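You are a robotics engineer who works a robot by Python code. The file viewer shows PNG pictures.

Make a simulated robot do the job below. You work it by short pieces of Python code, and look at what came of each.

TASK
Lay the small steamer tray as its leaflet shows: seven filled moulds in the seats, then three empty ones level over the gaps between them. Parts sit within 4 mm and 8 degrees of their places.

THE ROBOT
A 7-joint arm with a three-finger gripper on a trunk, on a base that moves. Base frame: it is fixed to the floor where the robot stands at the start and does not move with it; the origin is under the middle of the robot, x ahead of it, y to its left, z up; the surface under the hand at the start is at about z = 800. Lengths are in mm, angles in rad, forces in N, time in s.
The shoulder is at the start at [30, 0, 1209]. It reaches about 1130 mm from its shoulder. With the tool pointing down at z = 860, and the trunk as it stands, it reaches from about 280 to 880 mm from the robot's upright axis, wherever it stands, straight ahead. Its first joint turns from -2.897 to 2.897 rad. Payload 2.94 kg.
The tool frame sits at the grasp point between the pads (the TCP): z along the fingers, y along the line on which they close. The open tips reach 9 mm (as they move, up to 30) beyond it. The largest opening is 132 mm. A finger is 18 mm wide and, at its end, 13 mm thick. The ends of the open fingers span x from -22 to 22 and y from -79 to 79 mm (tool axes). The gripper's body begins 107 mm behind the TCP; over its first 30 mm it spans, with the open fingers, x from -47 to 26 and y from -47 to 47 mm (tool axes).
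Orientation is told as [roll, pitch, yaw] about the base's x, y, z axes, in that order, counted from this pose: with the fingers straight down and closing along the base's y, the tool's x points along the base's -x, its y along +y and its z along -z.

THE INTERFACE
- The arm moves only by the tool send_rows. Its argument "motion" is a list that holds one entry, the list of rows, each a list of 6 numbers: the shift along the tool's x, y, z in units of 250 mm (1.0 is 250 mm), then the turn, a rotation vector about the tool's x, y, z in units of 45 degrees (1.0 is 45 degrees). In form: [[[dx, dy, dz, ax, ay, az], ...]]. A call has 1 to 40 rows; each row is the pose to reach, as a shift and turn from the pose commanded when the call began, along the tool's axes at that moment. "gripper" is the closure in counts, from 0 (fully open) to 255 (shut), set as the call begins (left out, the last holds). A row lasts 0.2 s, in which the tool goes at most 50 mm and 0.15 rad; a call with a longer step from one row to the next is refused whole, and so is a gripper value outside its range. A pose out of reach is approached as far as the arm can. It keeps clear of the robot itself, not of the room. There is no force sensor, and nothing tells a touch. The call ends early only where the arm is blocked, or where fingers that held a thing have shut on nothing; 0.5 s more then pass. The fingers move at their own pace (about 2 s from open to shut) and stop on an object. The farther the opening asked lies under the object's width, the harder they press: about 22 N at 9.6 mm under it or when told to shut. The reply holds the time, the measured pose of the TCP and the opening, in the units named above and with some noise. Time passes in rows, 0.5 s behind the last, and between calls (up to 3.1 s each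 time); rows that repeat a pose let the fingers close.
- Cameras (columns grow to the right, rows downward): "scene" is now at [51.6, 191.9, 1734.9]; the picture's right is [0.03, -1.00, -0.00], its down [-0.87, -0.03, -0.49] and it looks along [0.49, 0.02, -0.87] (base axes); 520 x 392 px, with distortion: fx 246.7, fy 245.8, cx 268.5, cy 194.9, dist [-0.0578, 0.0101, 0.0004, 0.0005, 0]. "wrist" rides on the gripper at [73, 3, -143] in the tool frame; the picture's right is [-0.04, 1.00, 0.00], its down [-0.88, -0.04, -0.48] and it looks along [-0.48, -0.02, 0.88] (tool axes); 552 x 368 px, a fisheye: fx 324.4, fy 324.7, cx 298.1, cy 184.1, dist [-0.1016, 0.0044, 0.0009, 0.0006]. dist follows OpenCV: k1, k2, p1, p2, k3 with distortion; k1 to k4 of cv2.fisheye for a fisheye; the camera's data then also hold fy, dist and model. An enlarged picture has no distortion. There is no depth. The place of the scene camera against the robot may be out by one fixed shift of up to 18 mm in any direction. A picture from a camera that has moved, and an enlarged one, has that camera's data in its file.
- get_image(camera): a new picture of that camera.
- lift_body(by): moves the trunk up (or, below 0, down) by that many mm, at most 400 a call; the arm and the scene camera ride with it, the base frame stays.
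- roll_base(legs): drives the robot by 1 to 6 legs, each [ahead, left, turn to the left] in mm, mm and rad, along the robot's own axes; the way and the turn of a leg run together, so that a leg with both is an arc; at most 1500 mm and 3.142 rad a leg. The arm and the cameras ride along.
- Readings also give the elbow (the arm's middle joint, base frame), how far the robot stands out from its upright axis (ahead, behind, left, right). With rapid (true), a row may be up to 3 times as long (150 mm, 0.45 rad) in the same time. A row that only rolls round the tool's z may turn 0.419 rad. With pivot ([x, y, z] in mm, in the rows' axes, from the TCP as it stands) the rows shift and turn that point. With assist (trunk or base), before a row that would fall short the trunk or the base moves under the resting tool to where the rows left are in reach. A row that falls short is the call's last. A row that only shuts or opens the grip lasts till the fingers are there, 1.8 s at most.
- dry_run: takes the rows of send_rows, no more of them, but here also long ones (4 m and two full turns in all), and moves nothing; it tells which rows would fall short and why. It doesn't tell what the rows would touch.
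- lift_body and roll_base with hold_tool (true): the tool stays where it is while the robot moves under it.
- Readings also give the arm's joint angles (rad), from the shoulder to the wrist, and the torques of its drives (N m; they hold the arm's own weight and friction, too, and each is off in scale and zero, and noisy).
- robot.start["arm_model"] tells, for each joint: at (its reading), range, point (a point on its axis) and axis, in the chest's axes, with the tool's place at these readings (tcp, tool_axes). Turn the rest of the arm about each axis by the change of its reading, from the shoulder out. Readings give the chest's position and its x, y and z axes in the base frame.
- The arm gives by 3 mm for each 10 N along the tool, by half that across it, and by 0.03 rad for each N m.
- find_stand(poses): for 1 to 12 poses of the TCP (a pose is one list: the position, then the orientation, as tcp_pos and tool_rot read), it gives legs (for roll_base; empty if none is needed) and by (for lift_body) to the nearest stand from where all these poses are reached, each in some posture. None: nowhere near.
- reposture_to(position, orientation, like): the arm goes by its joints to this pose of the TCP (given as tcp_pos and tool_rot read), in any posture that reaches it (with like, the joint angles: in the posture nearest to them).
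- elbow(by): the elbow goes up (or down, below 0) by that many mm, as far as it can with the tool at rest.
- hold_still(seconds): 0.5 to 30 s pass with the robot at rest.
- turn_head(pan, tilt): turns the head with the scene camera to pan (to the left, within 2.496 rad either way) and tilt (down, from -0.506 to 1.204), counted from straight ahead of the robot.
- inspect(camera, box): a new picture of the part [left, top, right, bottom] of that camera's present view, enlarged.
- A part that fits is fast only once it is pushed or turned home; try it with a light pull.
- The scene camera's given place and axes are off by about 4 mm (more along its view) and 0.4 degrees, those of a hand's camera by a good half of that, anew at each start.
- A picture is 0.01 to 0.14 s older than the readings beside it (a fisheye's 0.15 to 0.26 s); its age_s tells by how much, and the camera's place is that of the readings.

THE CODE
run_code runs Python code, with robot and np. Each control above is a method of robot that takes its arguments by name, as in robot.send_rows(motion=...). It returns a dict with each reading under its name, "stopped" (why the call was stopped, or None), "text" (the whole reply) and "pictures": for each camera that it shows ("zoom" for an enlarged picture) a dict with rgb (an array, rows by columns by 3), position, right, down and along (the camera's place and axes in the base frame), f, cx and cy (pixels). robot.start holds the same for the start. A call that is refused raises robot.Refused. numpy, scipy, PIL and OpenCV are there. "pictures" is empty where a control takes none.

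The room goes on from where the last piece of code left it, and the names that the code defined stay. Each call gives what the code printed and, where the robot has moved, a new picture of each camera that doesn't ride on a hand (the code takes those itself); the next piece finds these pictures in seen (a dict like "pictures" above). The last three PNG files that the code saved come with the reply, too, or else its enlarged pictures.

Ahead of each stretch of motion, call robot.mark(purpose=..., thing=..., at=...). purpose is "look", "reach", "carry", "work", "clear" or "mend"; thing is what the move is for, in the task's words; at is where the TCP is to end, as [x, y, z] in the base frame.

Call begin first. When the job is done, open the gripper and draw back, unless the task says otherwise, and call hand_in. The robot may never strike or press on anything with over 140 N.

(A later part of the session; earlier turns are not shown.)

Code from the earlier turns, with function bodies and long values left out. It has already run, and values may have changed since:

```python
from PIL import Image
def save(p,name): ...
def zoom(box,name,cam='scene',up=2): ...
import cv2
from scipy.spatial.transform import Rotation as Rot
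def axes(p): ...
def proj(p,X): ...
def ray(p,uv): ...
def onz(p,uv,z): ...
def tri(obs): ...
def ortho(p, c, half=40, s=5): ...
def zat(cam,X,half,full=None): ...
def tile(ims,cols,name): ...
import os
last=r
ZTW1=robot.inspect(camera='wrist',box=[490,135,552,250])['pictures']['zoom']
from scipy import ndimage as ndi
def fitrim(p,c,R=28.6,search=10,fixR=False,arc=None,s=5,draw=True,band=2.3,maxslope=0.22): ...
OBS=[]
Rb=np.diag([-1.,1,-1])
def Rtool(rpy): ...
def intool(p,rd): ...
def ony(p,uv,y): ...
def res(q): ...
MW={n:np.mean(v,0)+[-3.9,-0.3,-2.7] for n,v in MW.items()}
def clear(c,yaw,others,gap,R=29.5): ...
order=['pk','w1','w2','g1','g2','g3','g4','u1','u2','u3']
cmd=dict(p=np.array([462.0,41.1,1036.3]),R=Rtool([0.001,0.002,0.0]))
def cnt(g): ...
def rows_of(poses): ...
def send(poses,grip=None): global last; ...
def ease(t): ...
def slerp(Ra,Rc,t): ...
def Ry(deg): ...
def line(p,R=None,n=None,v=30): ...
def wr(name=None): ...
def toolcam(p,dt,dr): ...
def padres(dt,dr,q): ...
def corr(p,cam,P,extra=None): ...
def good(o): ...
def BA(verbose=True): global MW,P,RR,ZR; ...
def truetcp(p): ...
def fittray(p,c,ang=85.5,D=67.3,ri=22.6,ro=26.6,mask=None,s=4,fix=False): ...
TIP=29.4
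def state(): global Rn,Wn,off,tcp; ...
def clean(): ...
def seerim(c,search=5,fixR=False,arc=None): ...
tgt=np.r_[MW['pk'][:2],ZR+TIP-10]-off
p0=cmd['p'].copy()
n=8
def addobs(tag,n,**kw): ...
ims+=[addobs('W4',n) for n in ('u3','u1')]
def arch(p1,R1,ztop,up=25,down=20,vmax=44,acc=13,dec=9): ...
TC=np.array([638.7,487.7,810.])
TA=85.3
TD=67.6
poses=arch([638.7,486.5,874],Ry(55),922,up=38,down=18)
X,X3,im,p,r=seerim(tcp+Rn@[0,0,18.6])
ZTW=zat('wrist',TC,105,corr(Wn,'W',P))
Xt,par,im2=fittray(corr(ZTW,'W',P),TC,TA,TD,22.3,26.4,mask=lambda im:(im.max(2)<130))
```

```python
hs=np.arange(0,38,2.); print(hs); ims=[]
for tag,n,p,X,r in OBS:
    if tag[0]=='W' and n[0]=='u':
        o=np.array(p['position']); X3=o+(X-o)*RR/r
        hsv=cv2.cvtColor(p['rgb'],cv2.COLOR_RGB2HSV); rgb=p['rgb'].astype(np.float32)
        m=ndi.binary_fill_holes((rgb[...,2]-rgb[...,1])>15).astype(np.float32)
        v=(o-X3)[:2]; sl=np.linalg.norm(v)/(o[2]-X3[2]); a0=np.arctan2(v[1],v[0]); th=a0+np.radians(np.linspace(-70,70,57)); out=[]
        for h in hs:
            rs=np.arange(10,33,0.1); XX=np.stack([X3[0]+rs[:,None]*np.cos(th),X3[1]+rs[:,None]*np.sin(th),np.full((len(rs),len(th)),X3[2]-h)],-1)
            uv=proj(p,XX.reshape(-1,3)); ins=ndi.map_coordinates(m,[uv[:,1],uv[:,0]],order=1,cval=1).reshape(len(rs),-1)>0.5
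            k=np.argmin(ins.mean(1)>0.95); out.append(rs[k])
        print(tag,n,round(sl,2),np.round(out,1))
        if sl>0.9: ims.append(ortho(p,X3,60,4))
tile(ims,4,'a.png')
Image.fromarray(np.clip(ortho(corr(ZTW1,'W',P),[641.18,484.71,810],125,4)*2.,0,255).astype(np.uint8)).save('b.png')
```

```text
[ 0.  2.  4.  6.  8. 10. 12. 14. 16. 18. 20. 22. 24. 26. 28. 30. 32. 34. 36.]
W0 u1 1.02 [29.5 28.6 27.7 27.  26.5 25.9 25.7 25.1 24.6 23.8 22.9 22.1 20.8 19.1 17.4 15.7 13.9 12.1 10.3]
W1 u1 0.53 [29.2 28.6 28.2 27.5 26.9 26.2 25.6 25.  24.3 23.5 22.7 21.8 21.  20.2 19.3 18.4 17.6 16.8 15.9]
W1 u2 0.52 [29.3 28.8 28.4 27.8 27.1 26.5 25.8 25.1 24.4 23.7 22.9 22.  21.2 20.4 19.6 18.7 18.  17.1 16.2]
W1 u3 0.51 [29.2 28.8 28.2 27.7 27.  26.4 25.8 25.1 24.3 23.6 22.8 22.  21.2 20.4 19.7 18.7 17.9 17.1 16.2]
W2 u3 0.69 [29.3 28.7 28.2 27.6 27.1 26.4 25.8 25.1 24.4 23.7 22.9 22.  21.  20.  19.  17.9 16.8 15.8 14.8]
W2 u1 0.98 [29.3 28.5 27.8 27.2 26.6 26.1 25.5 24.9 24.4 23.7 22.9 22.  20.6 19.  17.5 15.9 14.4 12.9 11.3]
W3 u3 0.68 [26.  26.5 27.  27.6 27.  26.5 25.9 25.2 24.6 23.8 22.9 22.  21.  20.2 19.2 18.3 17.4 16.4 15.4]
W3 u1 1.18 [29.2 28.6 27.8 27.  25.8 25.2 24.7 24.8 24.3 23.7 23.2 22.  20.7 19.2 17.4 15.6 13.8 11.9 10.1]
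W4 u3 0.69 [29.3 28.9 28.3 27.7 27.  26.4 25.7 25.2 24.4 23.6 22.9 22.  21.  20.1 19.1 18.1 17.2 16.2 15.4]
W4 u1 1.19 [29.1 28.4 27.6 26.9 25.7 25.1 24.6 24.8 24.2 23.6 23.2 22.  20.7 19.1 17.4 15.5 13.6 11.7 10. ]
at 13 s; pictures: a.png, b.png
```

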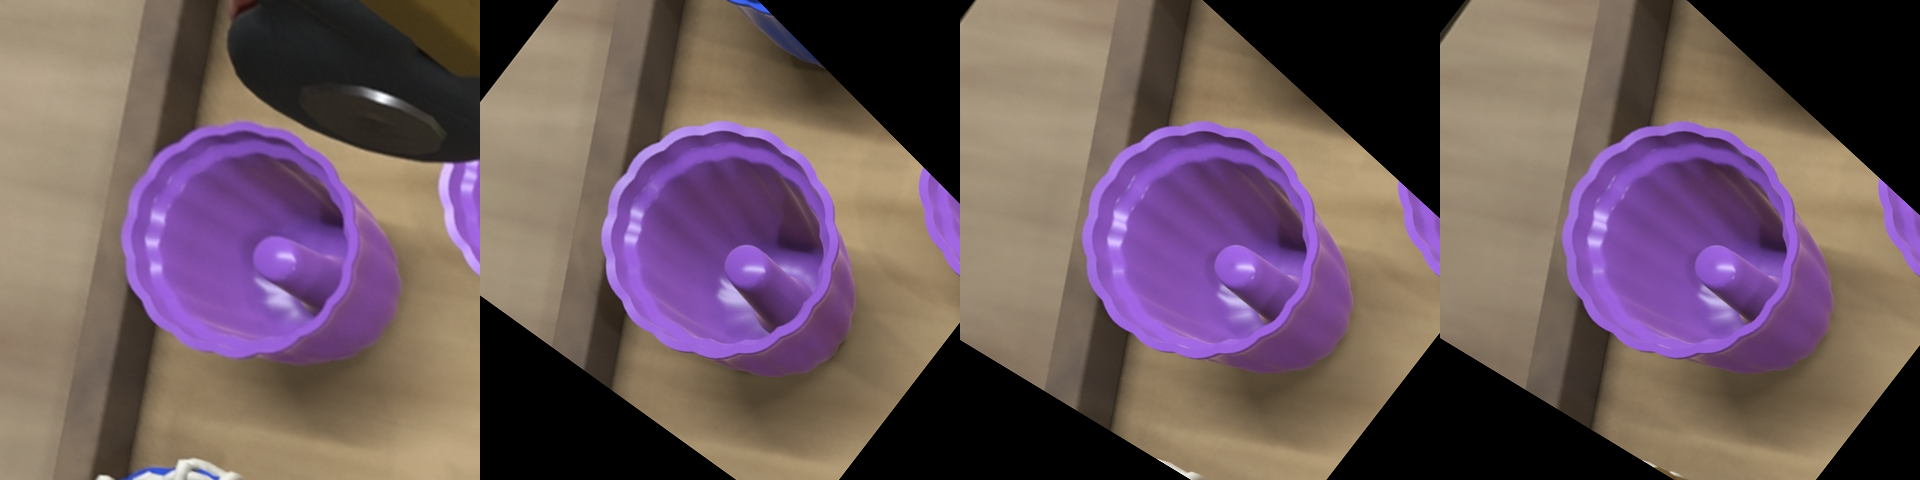

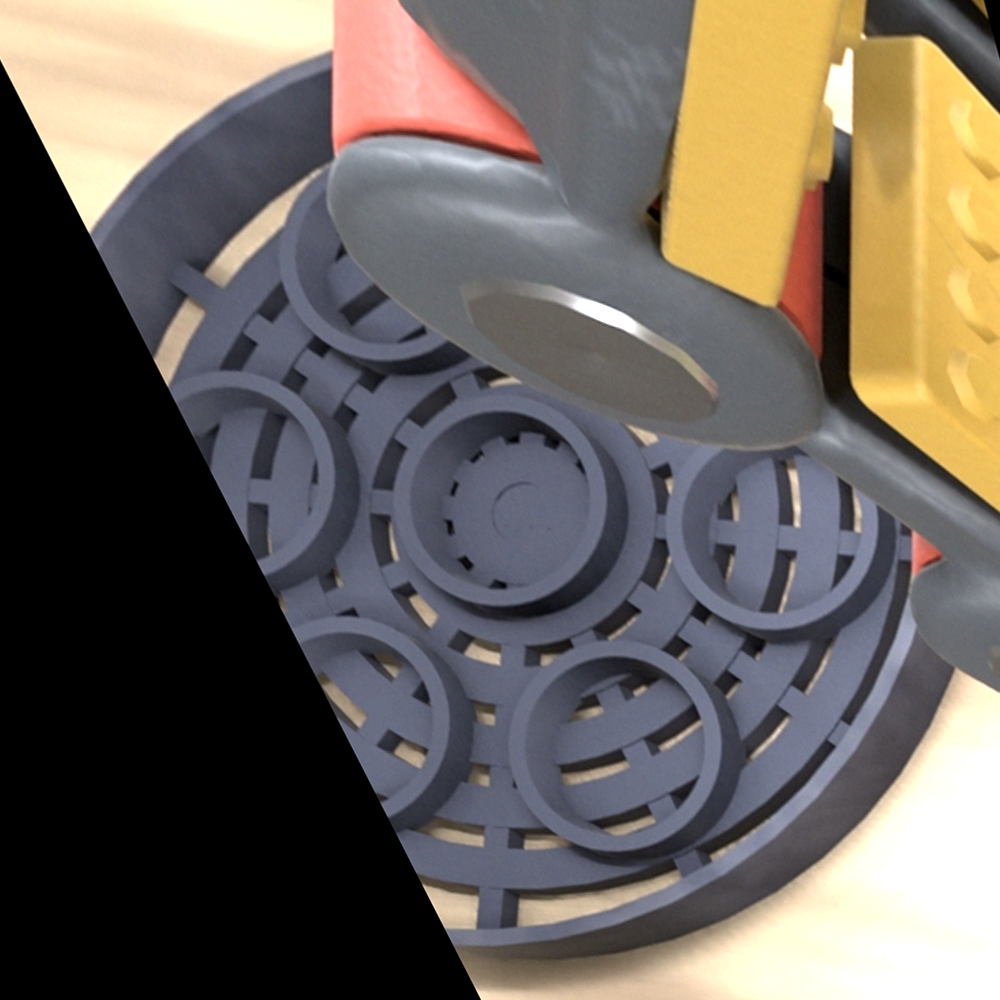

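```python
def q5(t): t=np.clip(t,0,1); return t**3*(10-15*t+6*t*t)
def down(d,n=6,R=None):
    p0=cmd['p'].copy(); d=np.array(d,float); R=cmd['R'] if R is None else R
    return [(p0+np.r_[d[:2]*ease(k/(n/2)),d[2]*q5(k/n)],slerp(cmd['R'],R,ease(k/(n/2)))) for k in range(1,n+1)]
def seetray(c=None):
    p=zat('wrist',TC if c is None else c,105,corr(Wn,'W',P)); q=corr(p,'W',P)
    Xt,par,im=fittray(q,TC,TA,TD,22.4,26.4,mask=lambda im:(im.max(2)<130)&(np.ptp(im.astype(int),axis=2)<30))
    o=q['position']; X3=o+(Xt-o)*TD/par[1]; print('tray',Xt,par,'by size',X3); return Xt,X3,par,im
TC=np.array([643.0,487.3,807.8]); TD=67.8; TA=85.25
send(down([3.5,-1.8,-23.2])); state()
X,X3,im,p,r=seerim(tcp+Rn@[0,0,18.4]); Xt,Xt3,par,im2=seetray()
tile([im2],1,'b.png'); Zs=zoom([225,135,312,205],'c.png')
```

```text
t 14.2 cmd [642.2 484.7 850.8] tcp [640.6, 485.0, 852.8] [-0.002, 0.002, 0.958] gap 57.3 stopped None 
  q [-0.396, 0.702, 0.487, 1.286, -0.005, 0.661, -0.559] tq [-0.39, -32.24, -18.02, -14.92, -0.07, 0.04, -0.14]
true tcp [642.27 487.06 851.6 ] rpy mrad [ -5.19   1.63 958.6 ] off [0.14 2.26 0.8 ]
rim on plane [642.77 487.46 833.2 ] r 29.43 by size [642.7  487.38 833.41] in tool [-0.65 -0.08 18.4 ] [-0.54 -0.07 18.19]
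tray [642.7  488.29 807.8 ] [85.18 67.29 22.1  26.19] by size [643.06 488.75 806.41]
at 14 s; pictures: scene, b.png, c.png
```

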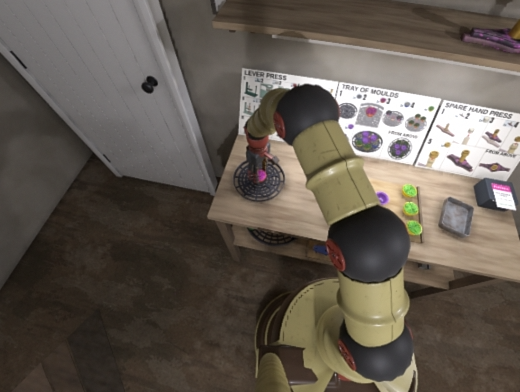

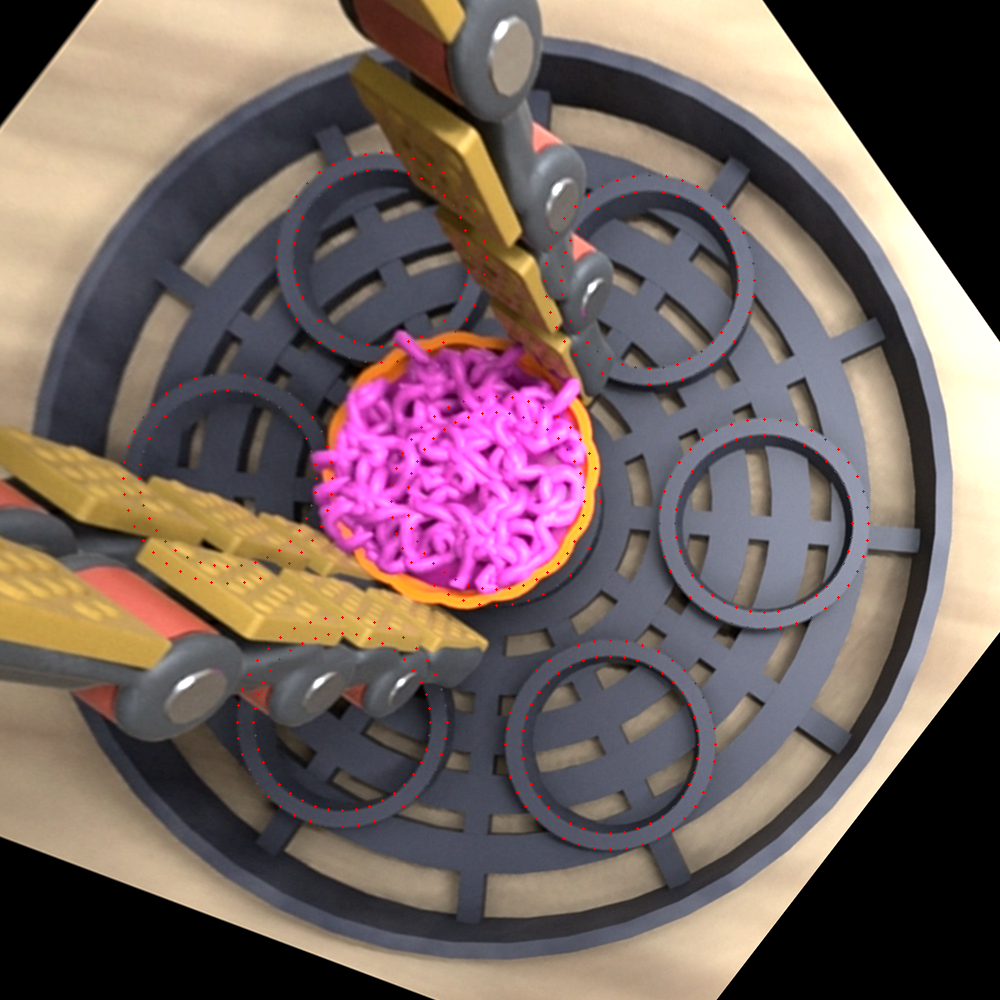

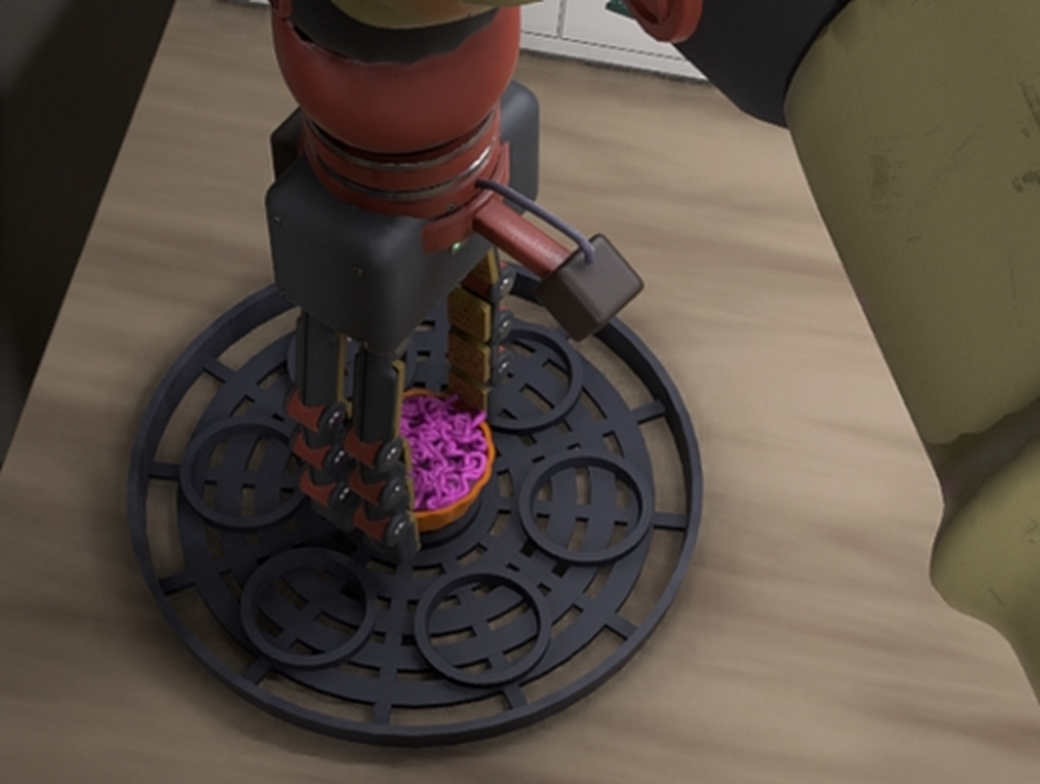

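```python
robot.mark(purpose='clear',thing='pink filled mould',at=[642.3,487,890])
send([(cmd['p'],cmd['R'])],cnt(74)); state()
X,X3,im,p,r=seerim(tcp+Rn@[0,0,19.5]); Xt,Xt3,par,im2=seetray(); print('mould-seat',X3-Xt3)
tile([im],1,'b.png'); Zs=zoom([225,135,312,205],'c.png')
ys=np.arange(-90,91,10); print('   ',ys)
for i,n in enumerate(order):
    if i: print(n,np.array([int(clear(MW[n],np.radians(y),[MW[m] for m in order[i+1:]],72,29.8)) for y in ys]),MW[n])
def seat(k): a=np.radians(TA+60*k); return TC+[TD*np.cos(a),TD*np.sin(a),0]
for k in (0,3): print('seat',k,np.array([int(clear(seat(k),np.radians(y),[TC],72,29.8)) for y in ys]))
```

```text
t 15.0 cmd [642.2 484.7 850.8] tcp [640.8, 484.9, 852.9] [-0.002, 0.004, 0.958] gap 73.4 stopped None 
  q [-0.396, 0.703, 0.485, 1.285, -0.005, 0.663, -0.559] tq [-0.53, -31.66, -17.87, -14.61, -0.07, 0.15, -0.12]
true tcp [642.44 486.91 851.7 ] rpy mrad [ -5.01   2.97 958.55] off [0.29 2.1  0.9 ]
rim on plane [642.72 486.96 832.2 ] r 29.12 by size [643.16 487.51 830.75] in tool [-0.26 -0.11 19.5 ] [-0.96 -0.14 20.96]
tray [643.13 488.82 807.8 ] [85.15 67.77 22.21 26.32] by size [643.15 488.84 807.73]
mould-seat [ 0.01 -1.33 23.02]
    [-90 -80 -70 -60 -50 -40 -30 -20 -10   0  10  20  30  40  50  60  70  80  90]
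w1 [ 7  4  5  9 16 24 31 38 45 49 43 36 28 20 13  9  8  8  8] [464.19 142.89 835.94]
w2 [ 8  9 14 17 17 17 18 22 28 35 30 23 15  8  4  4  7  8  7] [636.58 110.42 835.94]
g1 [17 16 13 13 16 22 29 29 29 29 33 38 42 37 29 23 18 16 17] [449.55 -27.71 835.94]
g2 [ 4  2  0  2  8 16 24 30 37 45 43 37 30 21 14  8  4  4  4] [ 417.05 -131.52  835.94]
g3 [ 7  4  5  9 16 24 31 38 40 38 39 36 28 20 13  9  8  8  8] [ 500.77 -138.22  835.94]
g4 [90 95 88 81 74 66 59 54 52 53 56 57 54 52 53 56 62 69 77] [ 586.94 -154.5   835.94]
u1 [32 39 43 37 30 22 14  7  2  1  1  1  3  8 15 23 31 37 44] [550.38 126.5  835.94]
u2 [35 29 22 14  6  0 -4 -5 -5 -5 -1  4 12 20 27 34 37 30 23] [563.59  46.92 835.94]
u3 [99 99 99 99 99 99 99 99 99 99 99 99 99 99 99 99 99 99 99] [545.83 -24.8  835.94]
seat 0 [ 31  29  23  16   9   0  -6 -11 -11 -11 -11  -6   0   8  16  22  29  32  24]
seat 3 [ 24  17  10   3  -3 -11 -15 -13 -11 -11 -13 -15 -11  -4   3  10  17  24  31]
at 15 s; pictures: scene, b.png, c.png
```

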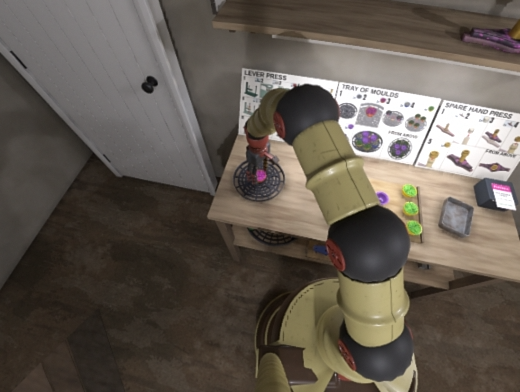

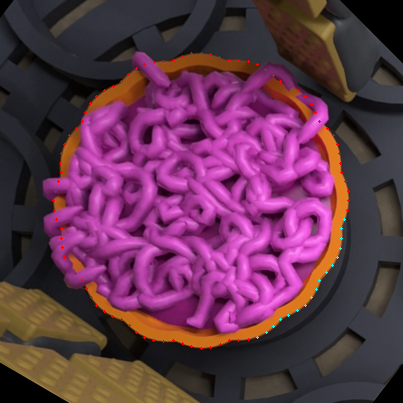

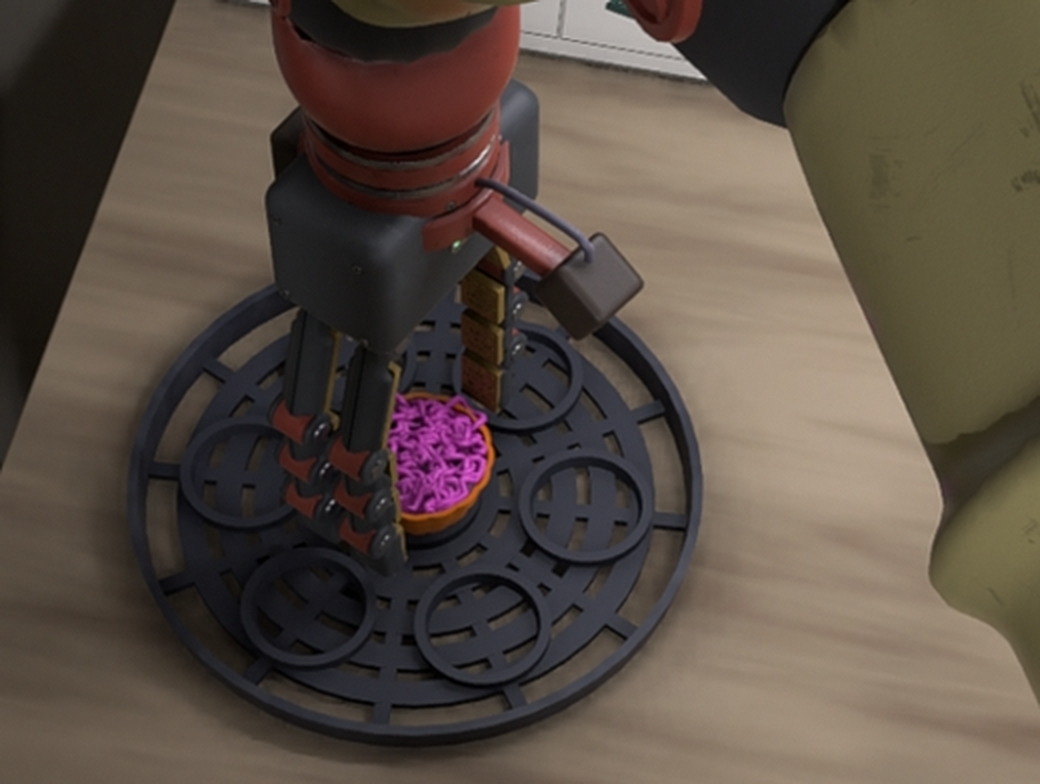

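```python
TC=np.array([643.15,488.8,807.75]); TA=85.18; ZS_=831.0
PL={'pk':np.array([643.1,487.4,831.0])}
MB={n:MW[n]+[2.4,-1.7,0] for n in order}
def offat(p): return np.array([0.1,1.2+(p[1]-33)/454*1.0,1.5-(p[1]-33)/454*0.6])
def reach(n,yaw,depth=10,ztop=897,up=22,grip=None):
    g=MB[n]+[0,0,TIP-depth]
    robot.mark(purpose='reach',thing=THING[n[0]],at=list(map(float,g)))
    h=MB[n]+[0,0,TIP+16]
    send(arch(h-offat(h),Ry(yaw),ztop,up=up,down=3),grip); state()
    X,X3,im,p,r=seerim(MB[n]-[0,0,1],search=8); print('from expected',X3-MB[n])
    tile([im],1,'b.png'); wr('a.png'); return X,X3
THING=dict(p='pink filled mould',w='white filled mould',g='green filled mould',u='empty purple mould')
X,X3=reach('w1',55)
```

```text
t 19.0 cmd [466.49 139.75 879.99] tcp [464.4, 140.5, 881.7] [-0.002, 0.004, 0.958] gap 73.4 stopped None 
  q [0.204, 0.232, 0.707, 1.847, -0.007, 0.353, -1.155] tq [-0.84, -20.64, -14.21, -9.75, -0.13, 0.09, -0.09]
true tcp [464.97 140.94 883.17] rpy mrad [ -3.19   3.33 959.03] off [-1.5   1.09  3.18]
rim on plane [465.04 142.64 834.94] r 29.75 by size [464.46 141.88 837.26] in tool [-1.59  1.08 48.22] [-0.63  1.11 45.91]
from expected [-2.13  0.7   1.31]
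at 19 s; pictures: scene, b.png, a.png
```

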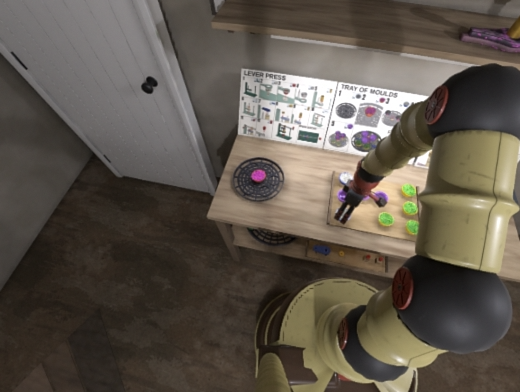

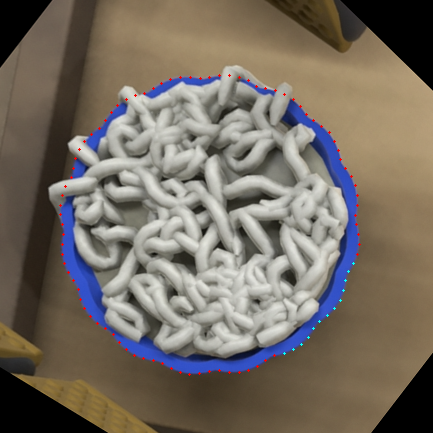

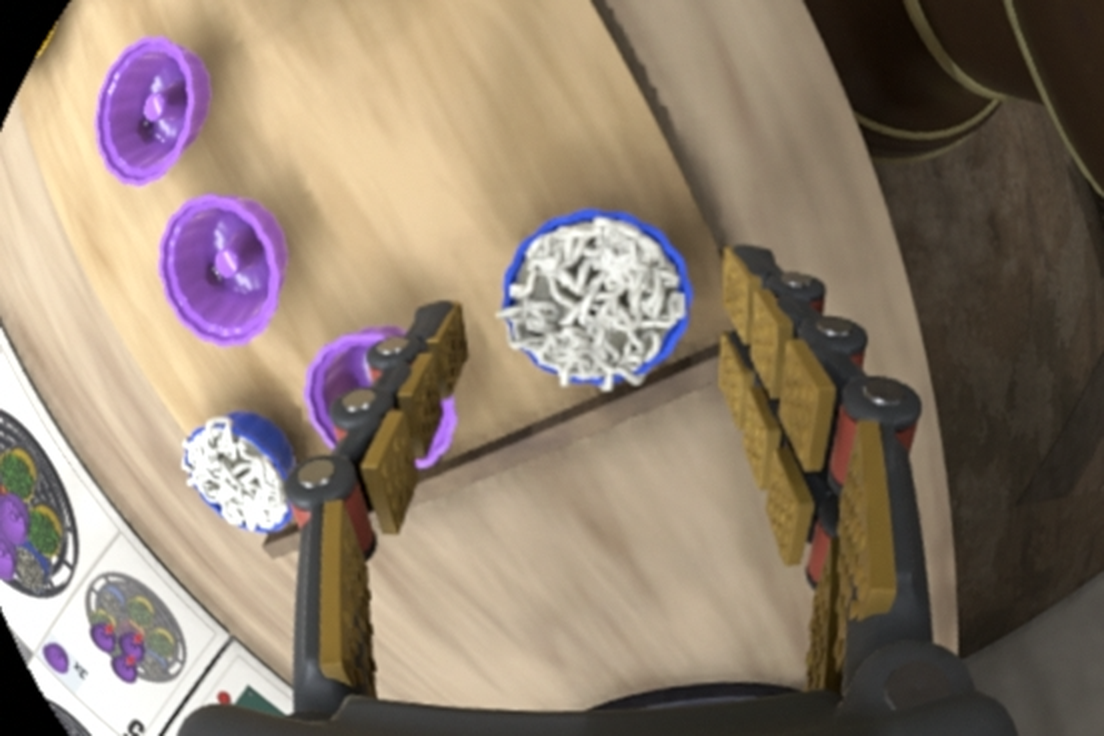

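```python
def grasp(X3,depth=9,g=52.5):
    global HT
    t=Rn.T@(X3-tcp); d=cmd['R']@(t-[-0.3,0,TIP-depth]); assert np.linalg.norm(d[:2])<8 and 18<-d[2]<34,d
    send(down(d,5)); send([(cmd['p'],cmd['R'])],cnt(g)); state()
    X,X3,im,p,r=seerim(tcp+Rn@[0,0,TIP-depth]); HT=Rn.T@(X3-tcp)
    assert 55<last['finger_gap']<60.5 and np.linalg.norm(HT-[0,0,TIP-depth])<3.5
def carry(n,dest,yaw,ztop=922,hov=22):
    global HT
    R1=Ry(yaw); g=np.array(dest)-R1@HT
    robot.mark(purpose='carry',thing=THING[n[0]],at=list(map(float,g)))
    h=g+[0,0,hov]
    send(arch(h-offat(h),R1,ztop,up=38,down=18)); state()
    X,X3,im,p,r=seerim(tcp+Rn@HT); HT=Rn.T@(X3-tcp)
    Xt,Xt3,par,im2=seetray(); tile([im2],1,'b.png'); wr('a.png'); zoom([225,135,312,205],'c.png')
    return X3,Xt3,par
grasp(X3)
X3,Xt3,par=carry('w1',np.r_[seat(0)[:2],ZS_],55)
```

```text
t 20.2 cmd [465.77 140.65 854.48] tcp [464.4, 141.9, 856.3] [-0.002, 0.004, 0.958] gap 73.4 stopped None 
  q [0.201, 0.279, 0.731, 1.82, -0.009, 0.307, -1.15] tq [-0.67, -22.37, -14.21, -8.39, -0.1, 0.14, -0.1]
t 21.2 cmd [465.77 140.65 854.48] tcp [464.5, 142.0, 856.1] [0.0, 0.004, 0.958] gap 57.5 stopped None 
  q [0.201, 0.281, 0.731, 1.82, -0.01, 0.307, -1.148] tq [-0.44, -21.46, -14.06, -8.44, -0.1, 0.24, -0.13]
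true tcp [464.46 143.55 856.46] rpy mrad [ -0.2    4.76 959.77] off [-1.36  2.81  1.98]
rim on plane [464.26 143.54 836.06] r 29.55 by size [464.   143.21 836.93] in tool [ 0.03  0.17 20.4 ] [ 0.45  0.19 19.53]
t 25.8 cmd [649.16 554.27 871.72] tcp [646.9, 556.1, 873.1] [-0.003, 0.005, 0.959] gap 57.5 stopped None 
  q [-0.485, 0.75, 0.443, 1.182, -0.003, 0.763, -0.471] tq [-0.28, -33.31, -18.78, -15.66, -0.04, 0.28, -0.15]
true tcp [649.31 556.54 873.84] rpy mrad [ -1.73   2.28 960.36] off [0.16 2.21 2.12]
rim on plane [648.9  556.19 854.31] r 29.39 by size [648.89 556.18 854.35] in tool [ 0.48  0.17 19.53] [ 0.5   0.17 19.49]
tray [643.66 487.47 807.75] [85.29 68.36 22.49 26.65] by size [643.32 487.54 809.44]
at 26 s; pictures: scene, b.png, a.png, c.png
```

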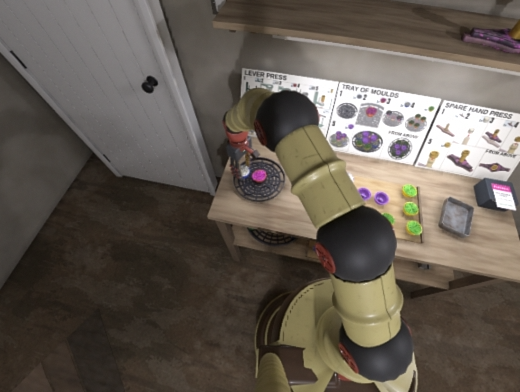

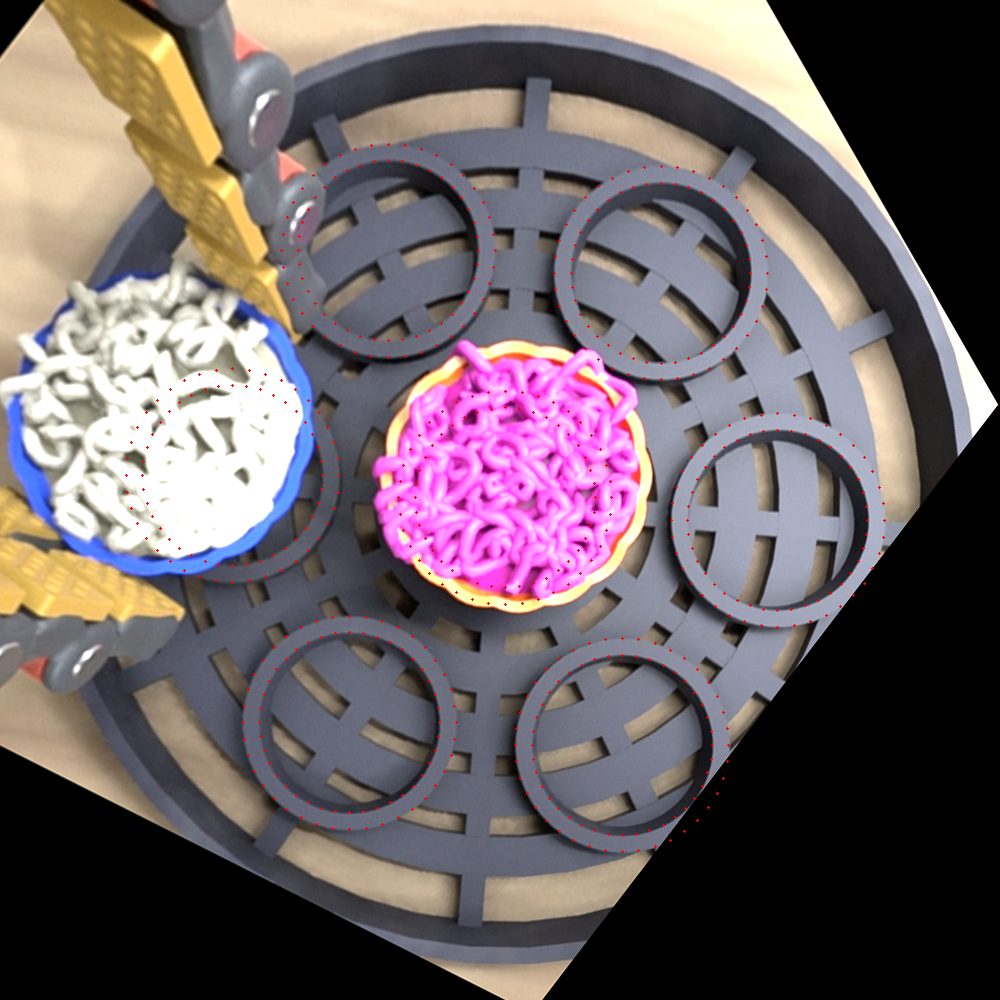

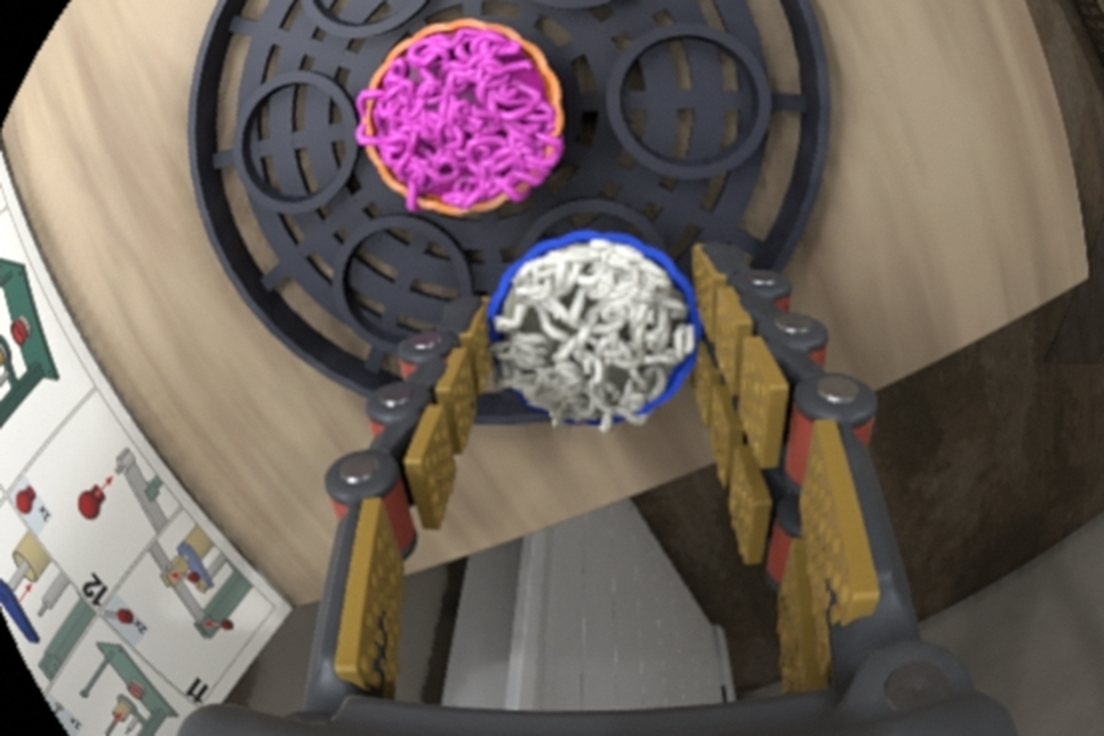

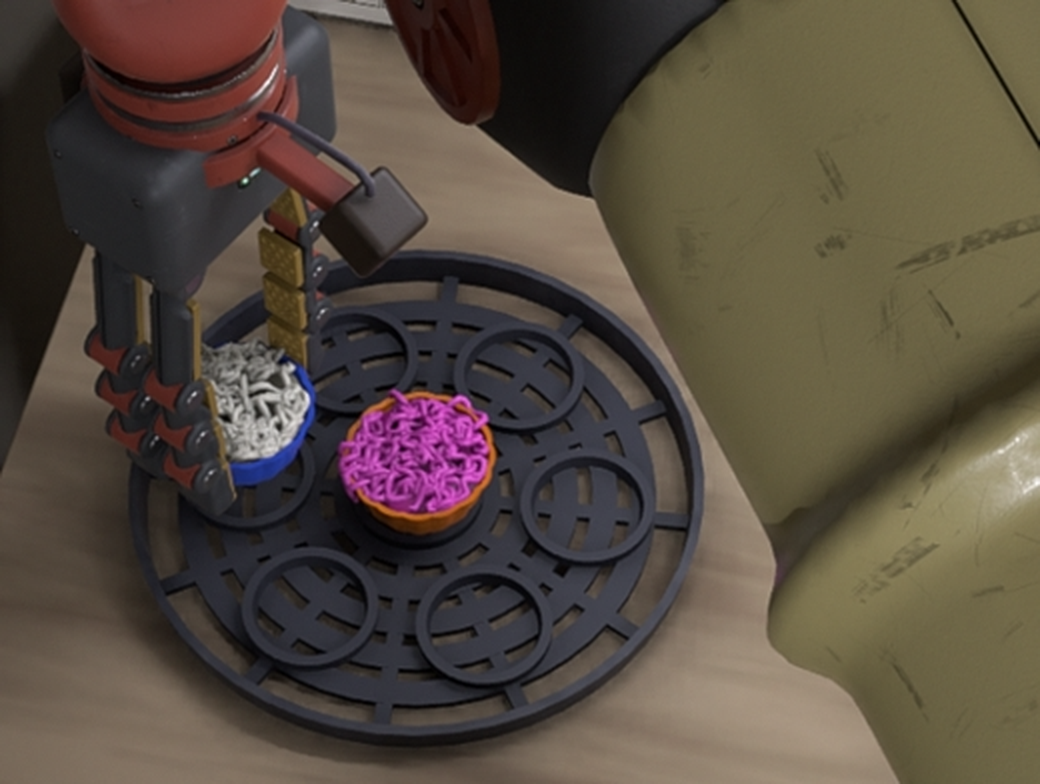

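```python
_,Xp,_,_,_=seerim(PL['pk']); print('pink-tray',Xp-Xt3)
def setdown(n,d,g=74,release=True):
    send(down(d,5)); state()
    if release: return letgo(n,g)
def letgo(n,g=74,poses=None):
    robot.mark(purpose='clear',thing=THING[n[0]],at=list(map(float,cmd['p']+[0,0,40])))
    send(poses or [(cmd['p'],cmd['R'])],cnt(g)); state()
    X,X3,im,p,r=seerim(tcp+Rn@HT); Xt,Xt3,par,im2=seetray(); print('moved in hand',Rn.T@(X3-tcp)-HT)
    PL[n]=X3-Xt3+TC; print('placed',PL[n]); tile([im,cv2.resize(im2,(600,600))],2,'b.png'); wr('a.png'); zoom([225,135,312,205],'c.png')
    return PL[n]
print(setdown('w1',[0,-0.3,-21.6])-seat(0))
```

```text
rim on plane [643.71 486.08 831.  ] r 29.68 by size [643.31 486.18 832.78] in tool [ 60.86 -35.73  43.04] [ 61.01 -35.34  41.26]
pink-tray [-0.02 -1.36 23.35]
t 27.2 cmd [649.16 553.97 850.12] tcp [648.6, 555.2, 851.7] [0.0, 0.005, 0.958] gap 57.5 stopped None 
  q [-0.485, 0.784, 0.45, 1.166, -0.003, 0.738, -0.471] tq [-0.9, -33.97, -18.72, -15.54, -0.09, 0.1, -0.08]
true tcp [648.04 556.35 850.79] rpy mrad [ -2.44   4.34 958.35] off [-1.13  2.28  0.68]
t 28.2 cmd [649.16 553.97 850.12] tcp [648.7, 555.2, 851.7] [-0.001, 0.007, 0.958] gap 73.9 stopped None 
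  q [-0.485, 0.785, 0.45, 1.164, -0.005, 0.74, -0.469] tq [-0.61, -33.39, -18.43, -15.49, -0.07, 0.18, -0.11]
true tcp [648.21 556.3  850.79] rpy mrad [ -2.32   5.78 958.4 ] off [-0.98  2.2   0.67]
rim on plane [647.65 555.8  831.3 ] r 29.33 by size [647.74 555.91 830.99] in tool [ 0.62  0.21 19.49] [ 0.47  0.2  19.8 ]
tray [641.99 488.55 807.75] [85.17 67.77 22.26 26.43] by size [642.01 488.54 807.66]
moved in hand [-0.03  0.03  0.31]
placed [648.88 556.17 831.08]
[ 0.03 -0.19 23.33]
at 28 s; pictures: scene, b.png, a.png, c.png
```

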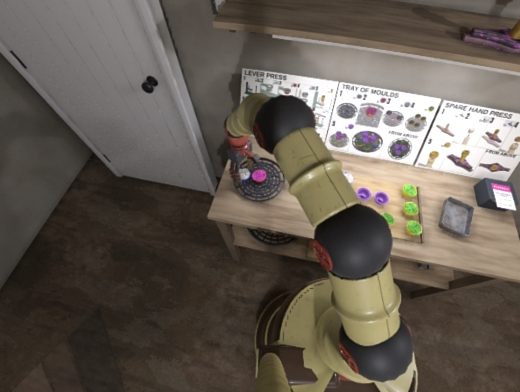

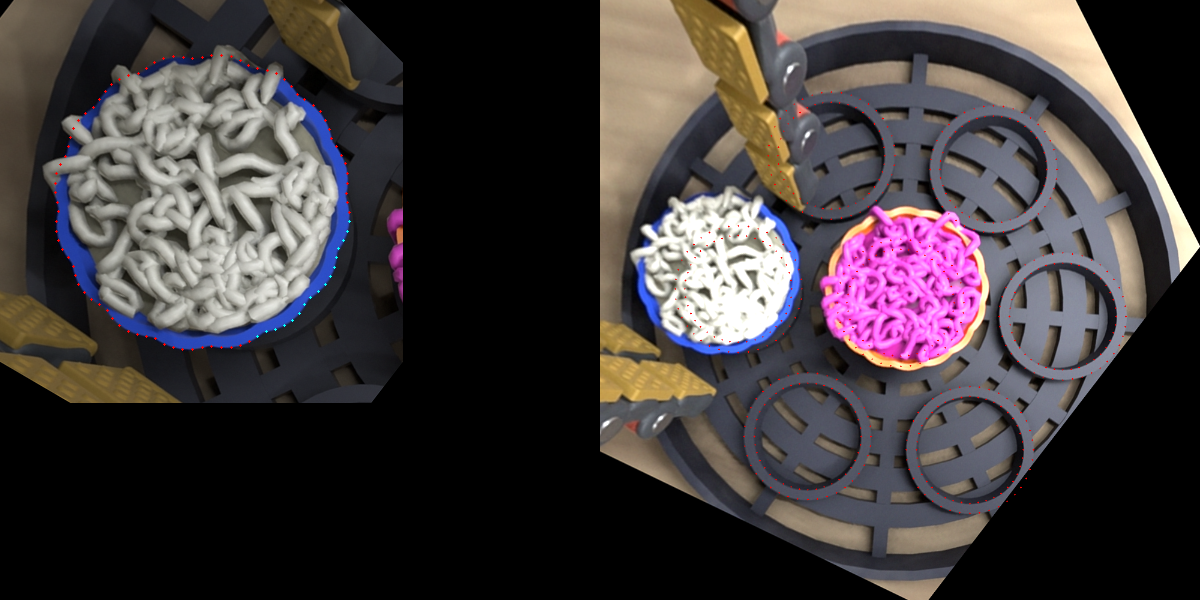

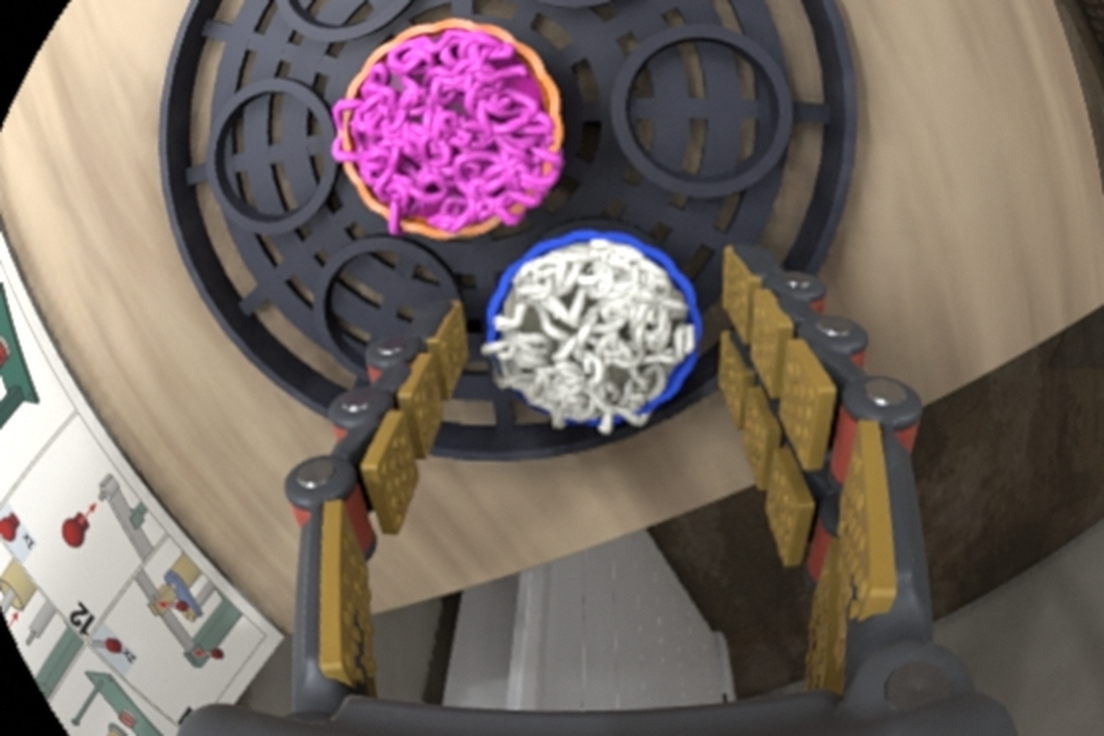

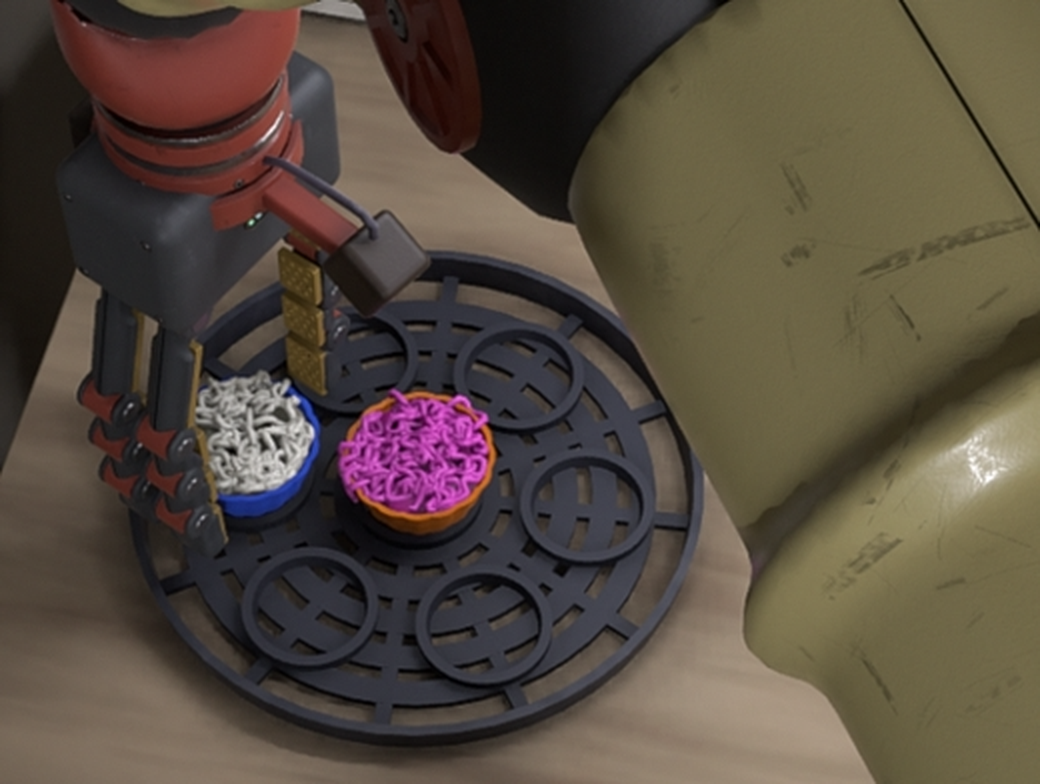

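```python
X,X3=reach('w2',28)
```

```text
t 32.6 cmd [638.88 107.36 879.94] tcp [636.9, 109.2, 882.1] [0.0, 0.003, 0.49] gap 73.9 stopped None 
  q [0.199, 0.555, 0.55, 1.403, -0.003, 0.63, -0.686] tq [-0.85, -29.04, -17.18, -14.04, -0.08, 0.06, -0.1]
true tcp [639.   108.55 880.61] rpy mrad [ -2.94   2.7  488.82] off [0.09 1.11 0.67]
rim on plane [638.96 109.29 834.94] r 29.4 by size [638.92 109.27 835.05] in tool [-0.44  0.8  45.67] [-0.39  0.8  45.56]
from expected [-0.06  0.54 -0.89]
at 33 s; pictures: scene, b.png, a.png
```

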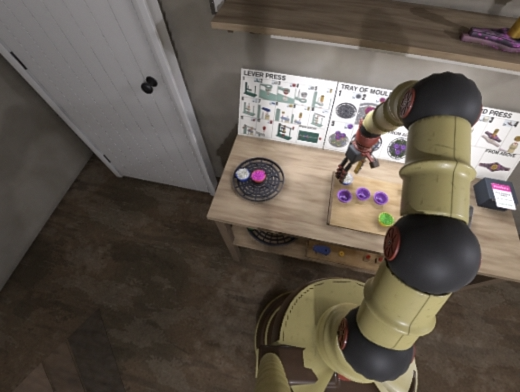

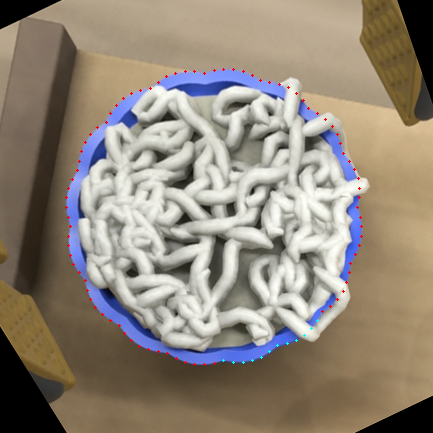

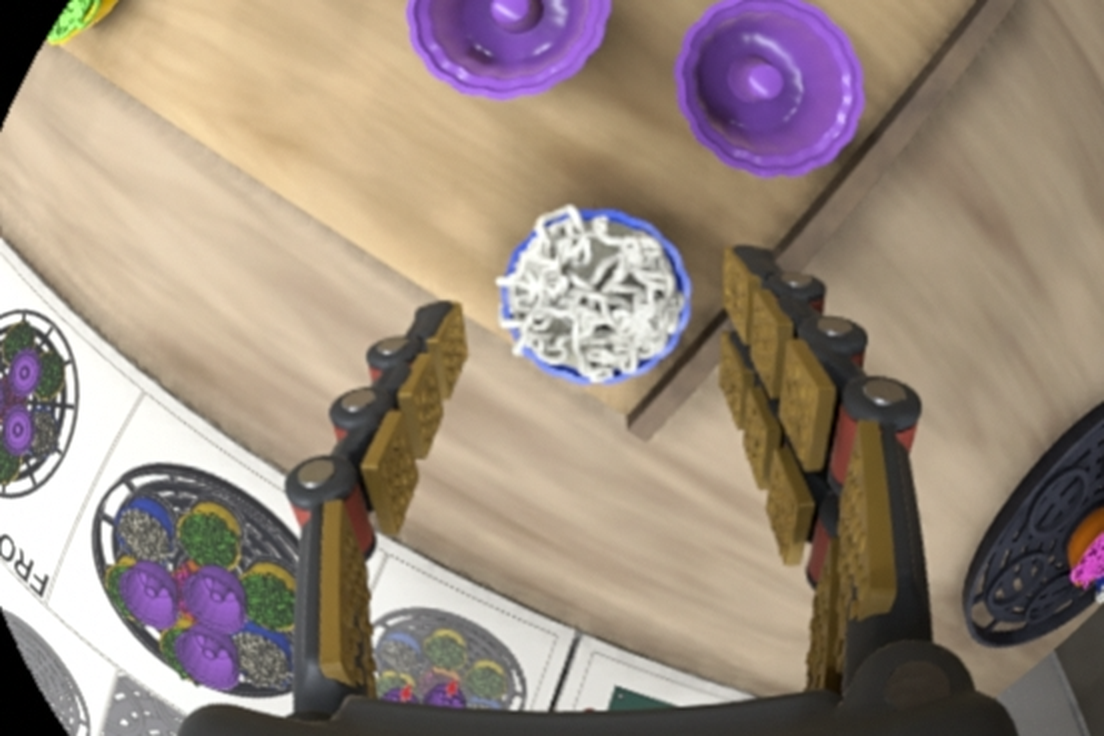

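```python
grasp(X3)
X3,Xt3,par=carry('w2',np.r_[seat(3)[:2],ZS_],66)
def need(k,extra=(0,0)):
    d=seat(k)-TC+Xt3+[extra[0],extra[1],23.3]-X3; print('need',d); return d
d=need(3)
```

```text
t 33.8 cmd [638.59 108.11 854.78] tcp [638.1, 109.4, 856.4] [0.0, 0.003, 0.49] gap 73.9 stopped None 
  q [0.197, 0.593, 0.564, 1.384, -0.003, 0.597, -0.686] tq [-0.31, -30.32, -17.17, -13.32, -0.08, 0.1, -0.15]
t 34.7 cmd [638.59 108.11 854.78] tcp [638.0, 109.3, 856.8] [0.0, 0.004, 0.49] gap 57.7 stopped None 
  q [0.197, 0.595, 0.562, 1.384, -0.003, 0.599, -0.686] tq [-0.64, -29.57, -17.32, -13.47, -0.13, 0.24, -0.11]
true tcp [638.99 109.8  856.39] rpy mrad [ -1.77   2.91 492.13] off [0.37 1.63 1.61]
rim on plane [639.02 110.06 835.99] r 29.44 by size [638.89 110.   836.3 ] in tool [-0.21  0.25 20.4 ] [-0.07  0.26 20.1 ]
t 38.5 cmd [637.56 419.02 872.11] tcp [636.4, 420.6, 873.2] [-0.002, 0.001, 1.15] gap 57.7 stopped None 
  q [-0.304, 0.597, 0.543, 1.353, -0.002, 0.644, -0.846] tq [-0.38, -30.93, -17.64, -14.02, -0.04, 0.09, -0.13]
true tcp [637.8  421.55 873.57] rpy mrad [  -3.4     0.52 1151.74] off [0.31 2.49 1.47]
rim on plane [637.64 421.76 853.48] r 29.44 by size [637.57 421.64 853.77] in tool [-0.13  0.31 20.1 ] [ 0.01  0.31 19.81]
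tray [642.89 487.71 807.75] [85.25 68.16 22.16 26.49] by size [642.68 487.01 808.82]
need [ -0.59  -2.19 -21.64]
at 39 s; pictures: scene, b.png, a.png, c.png
```

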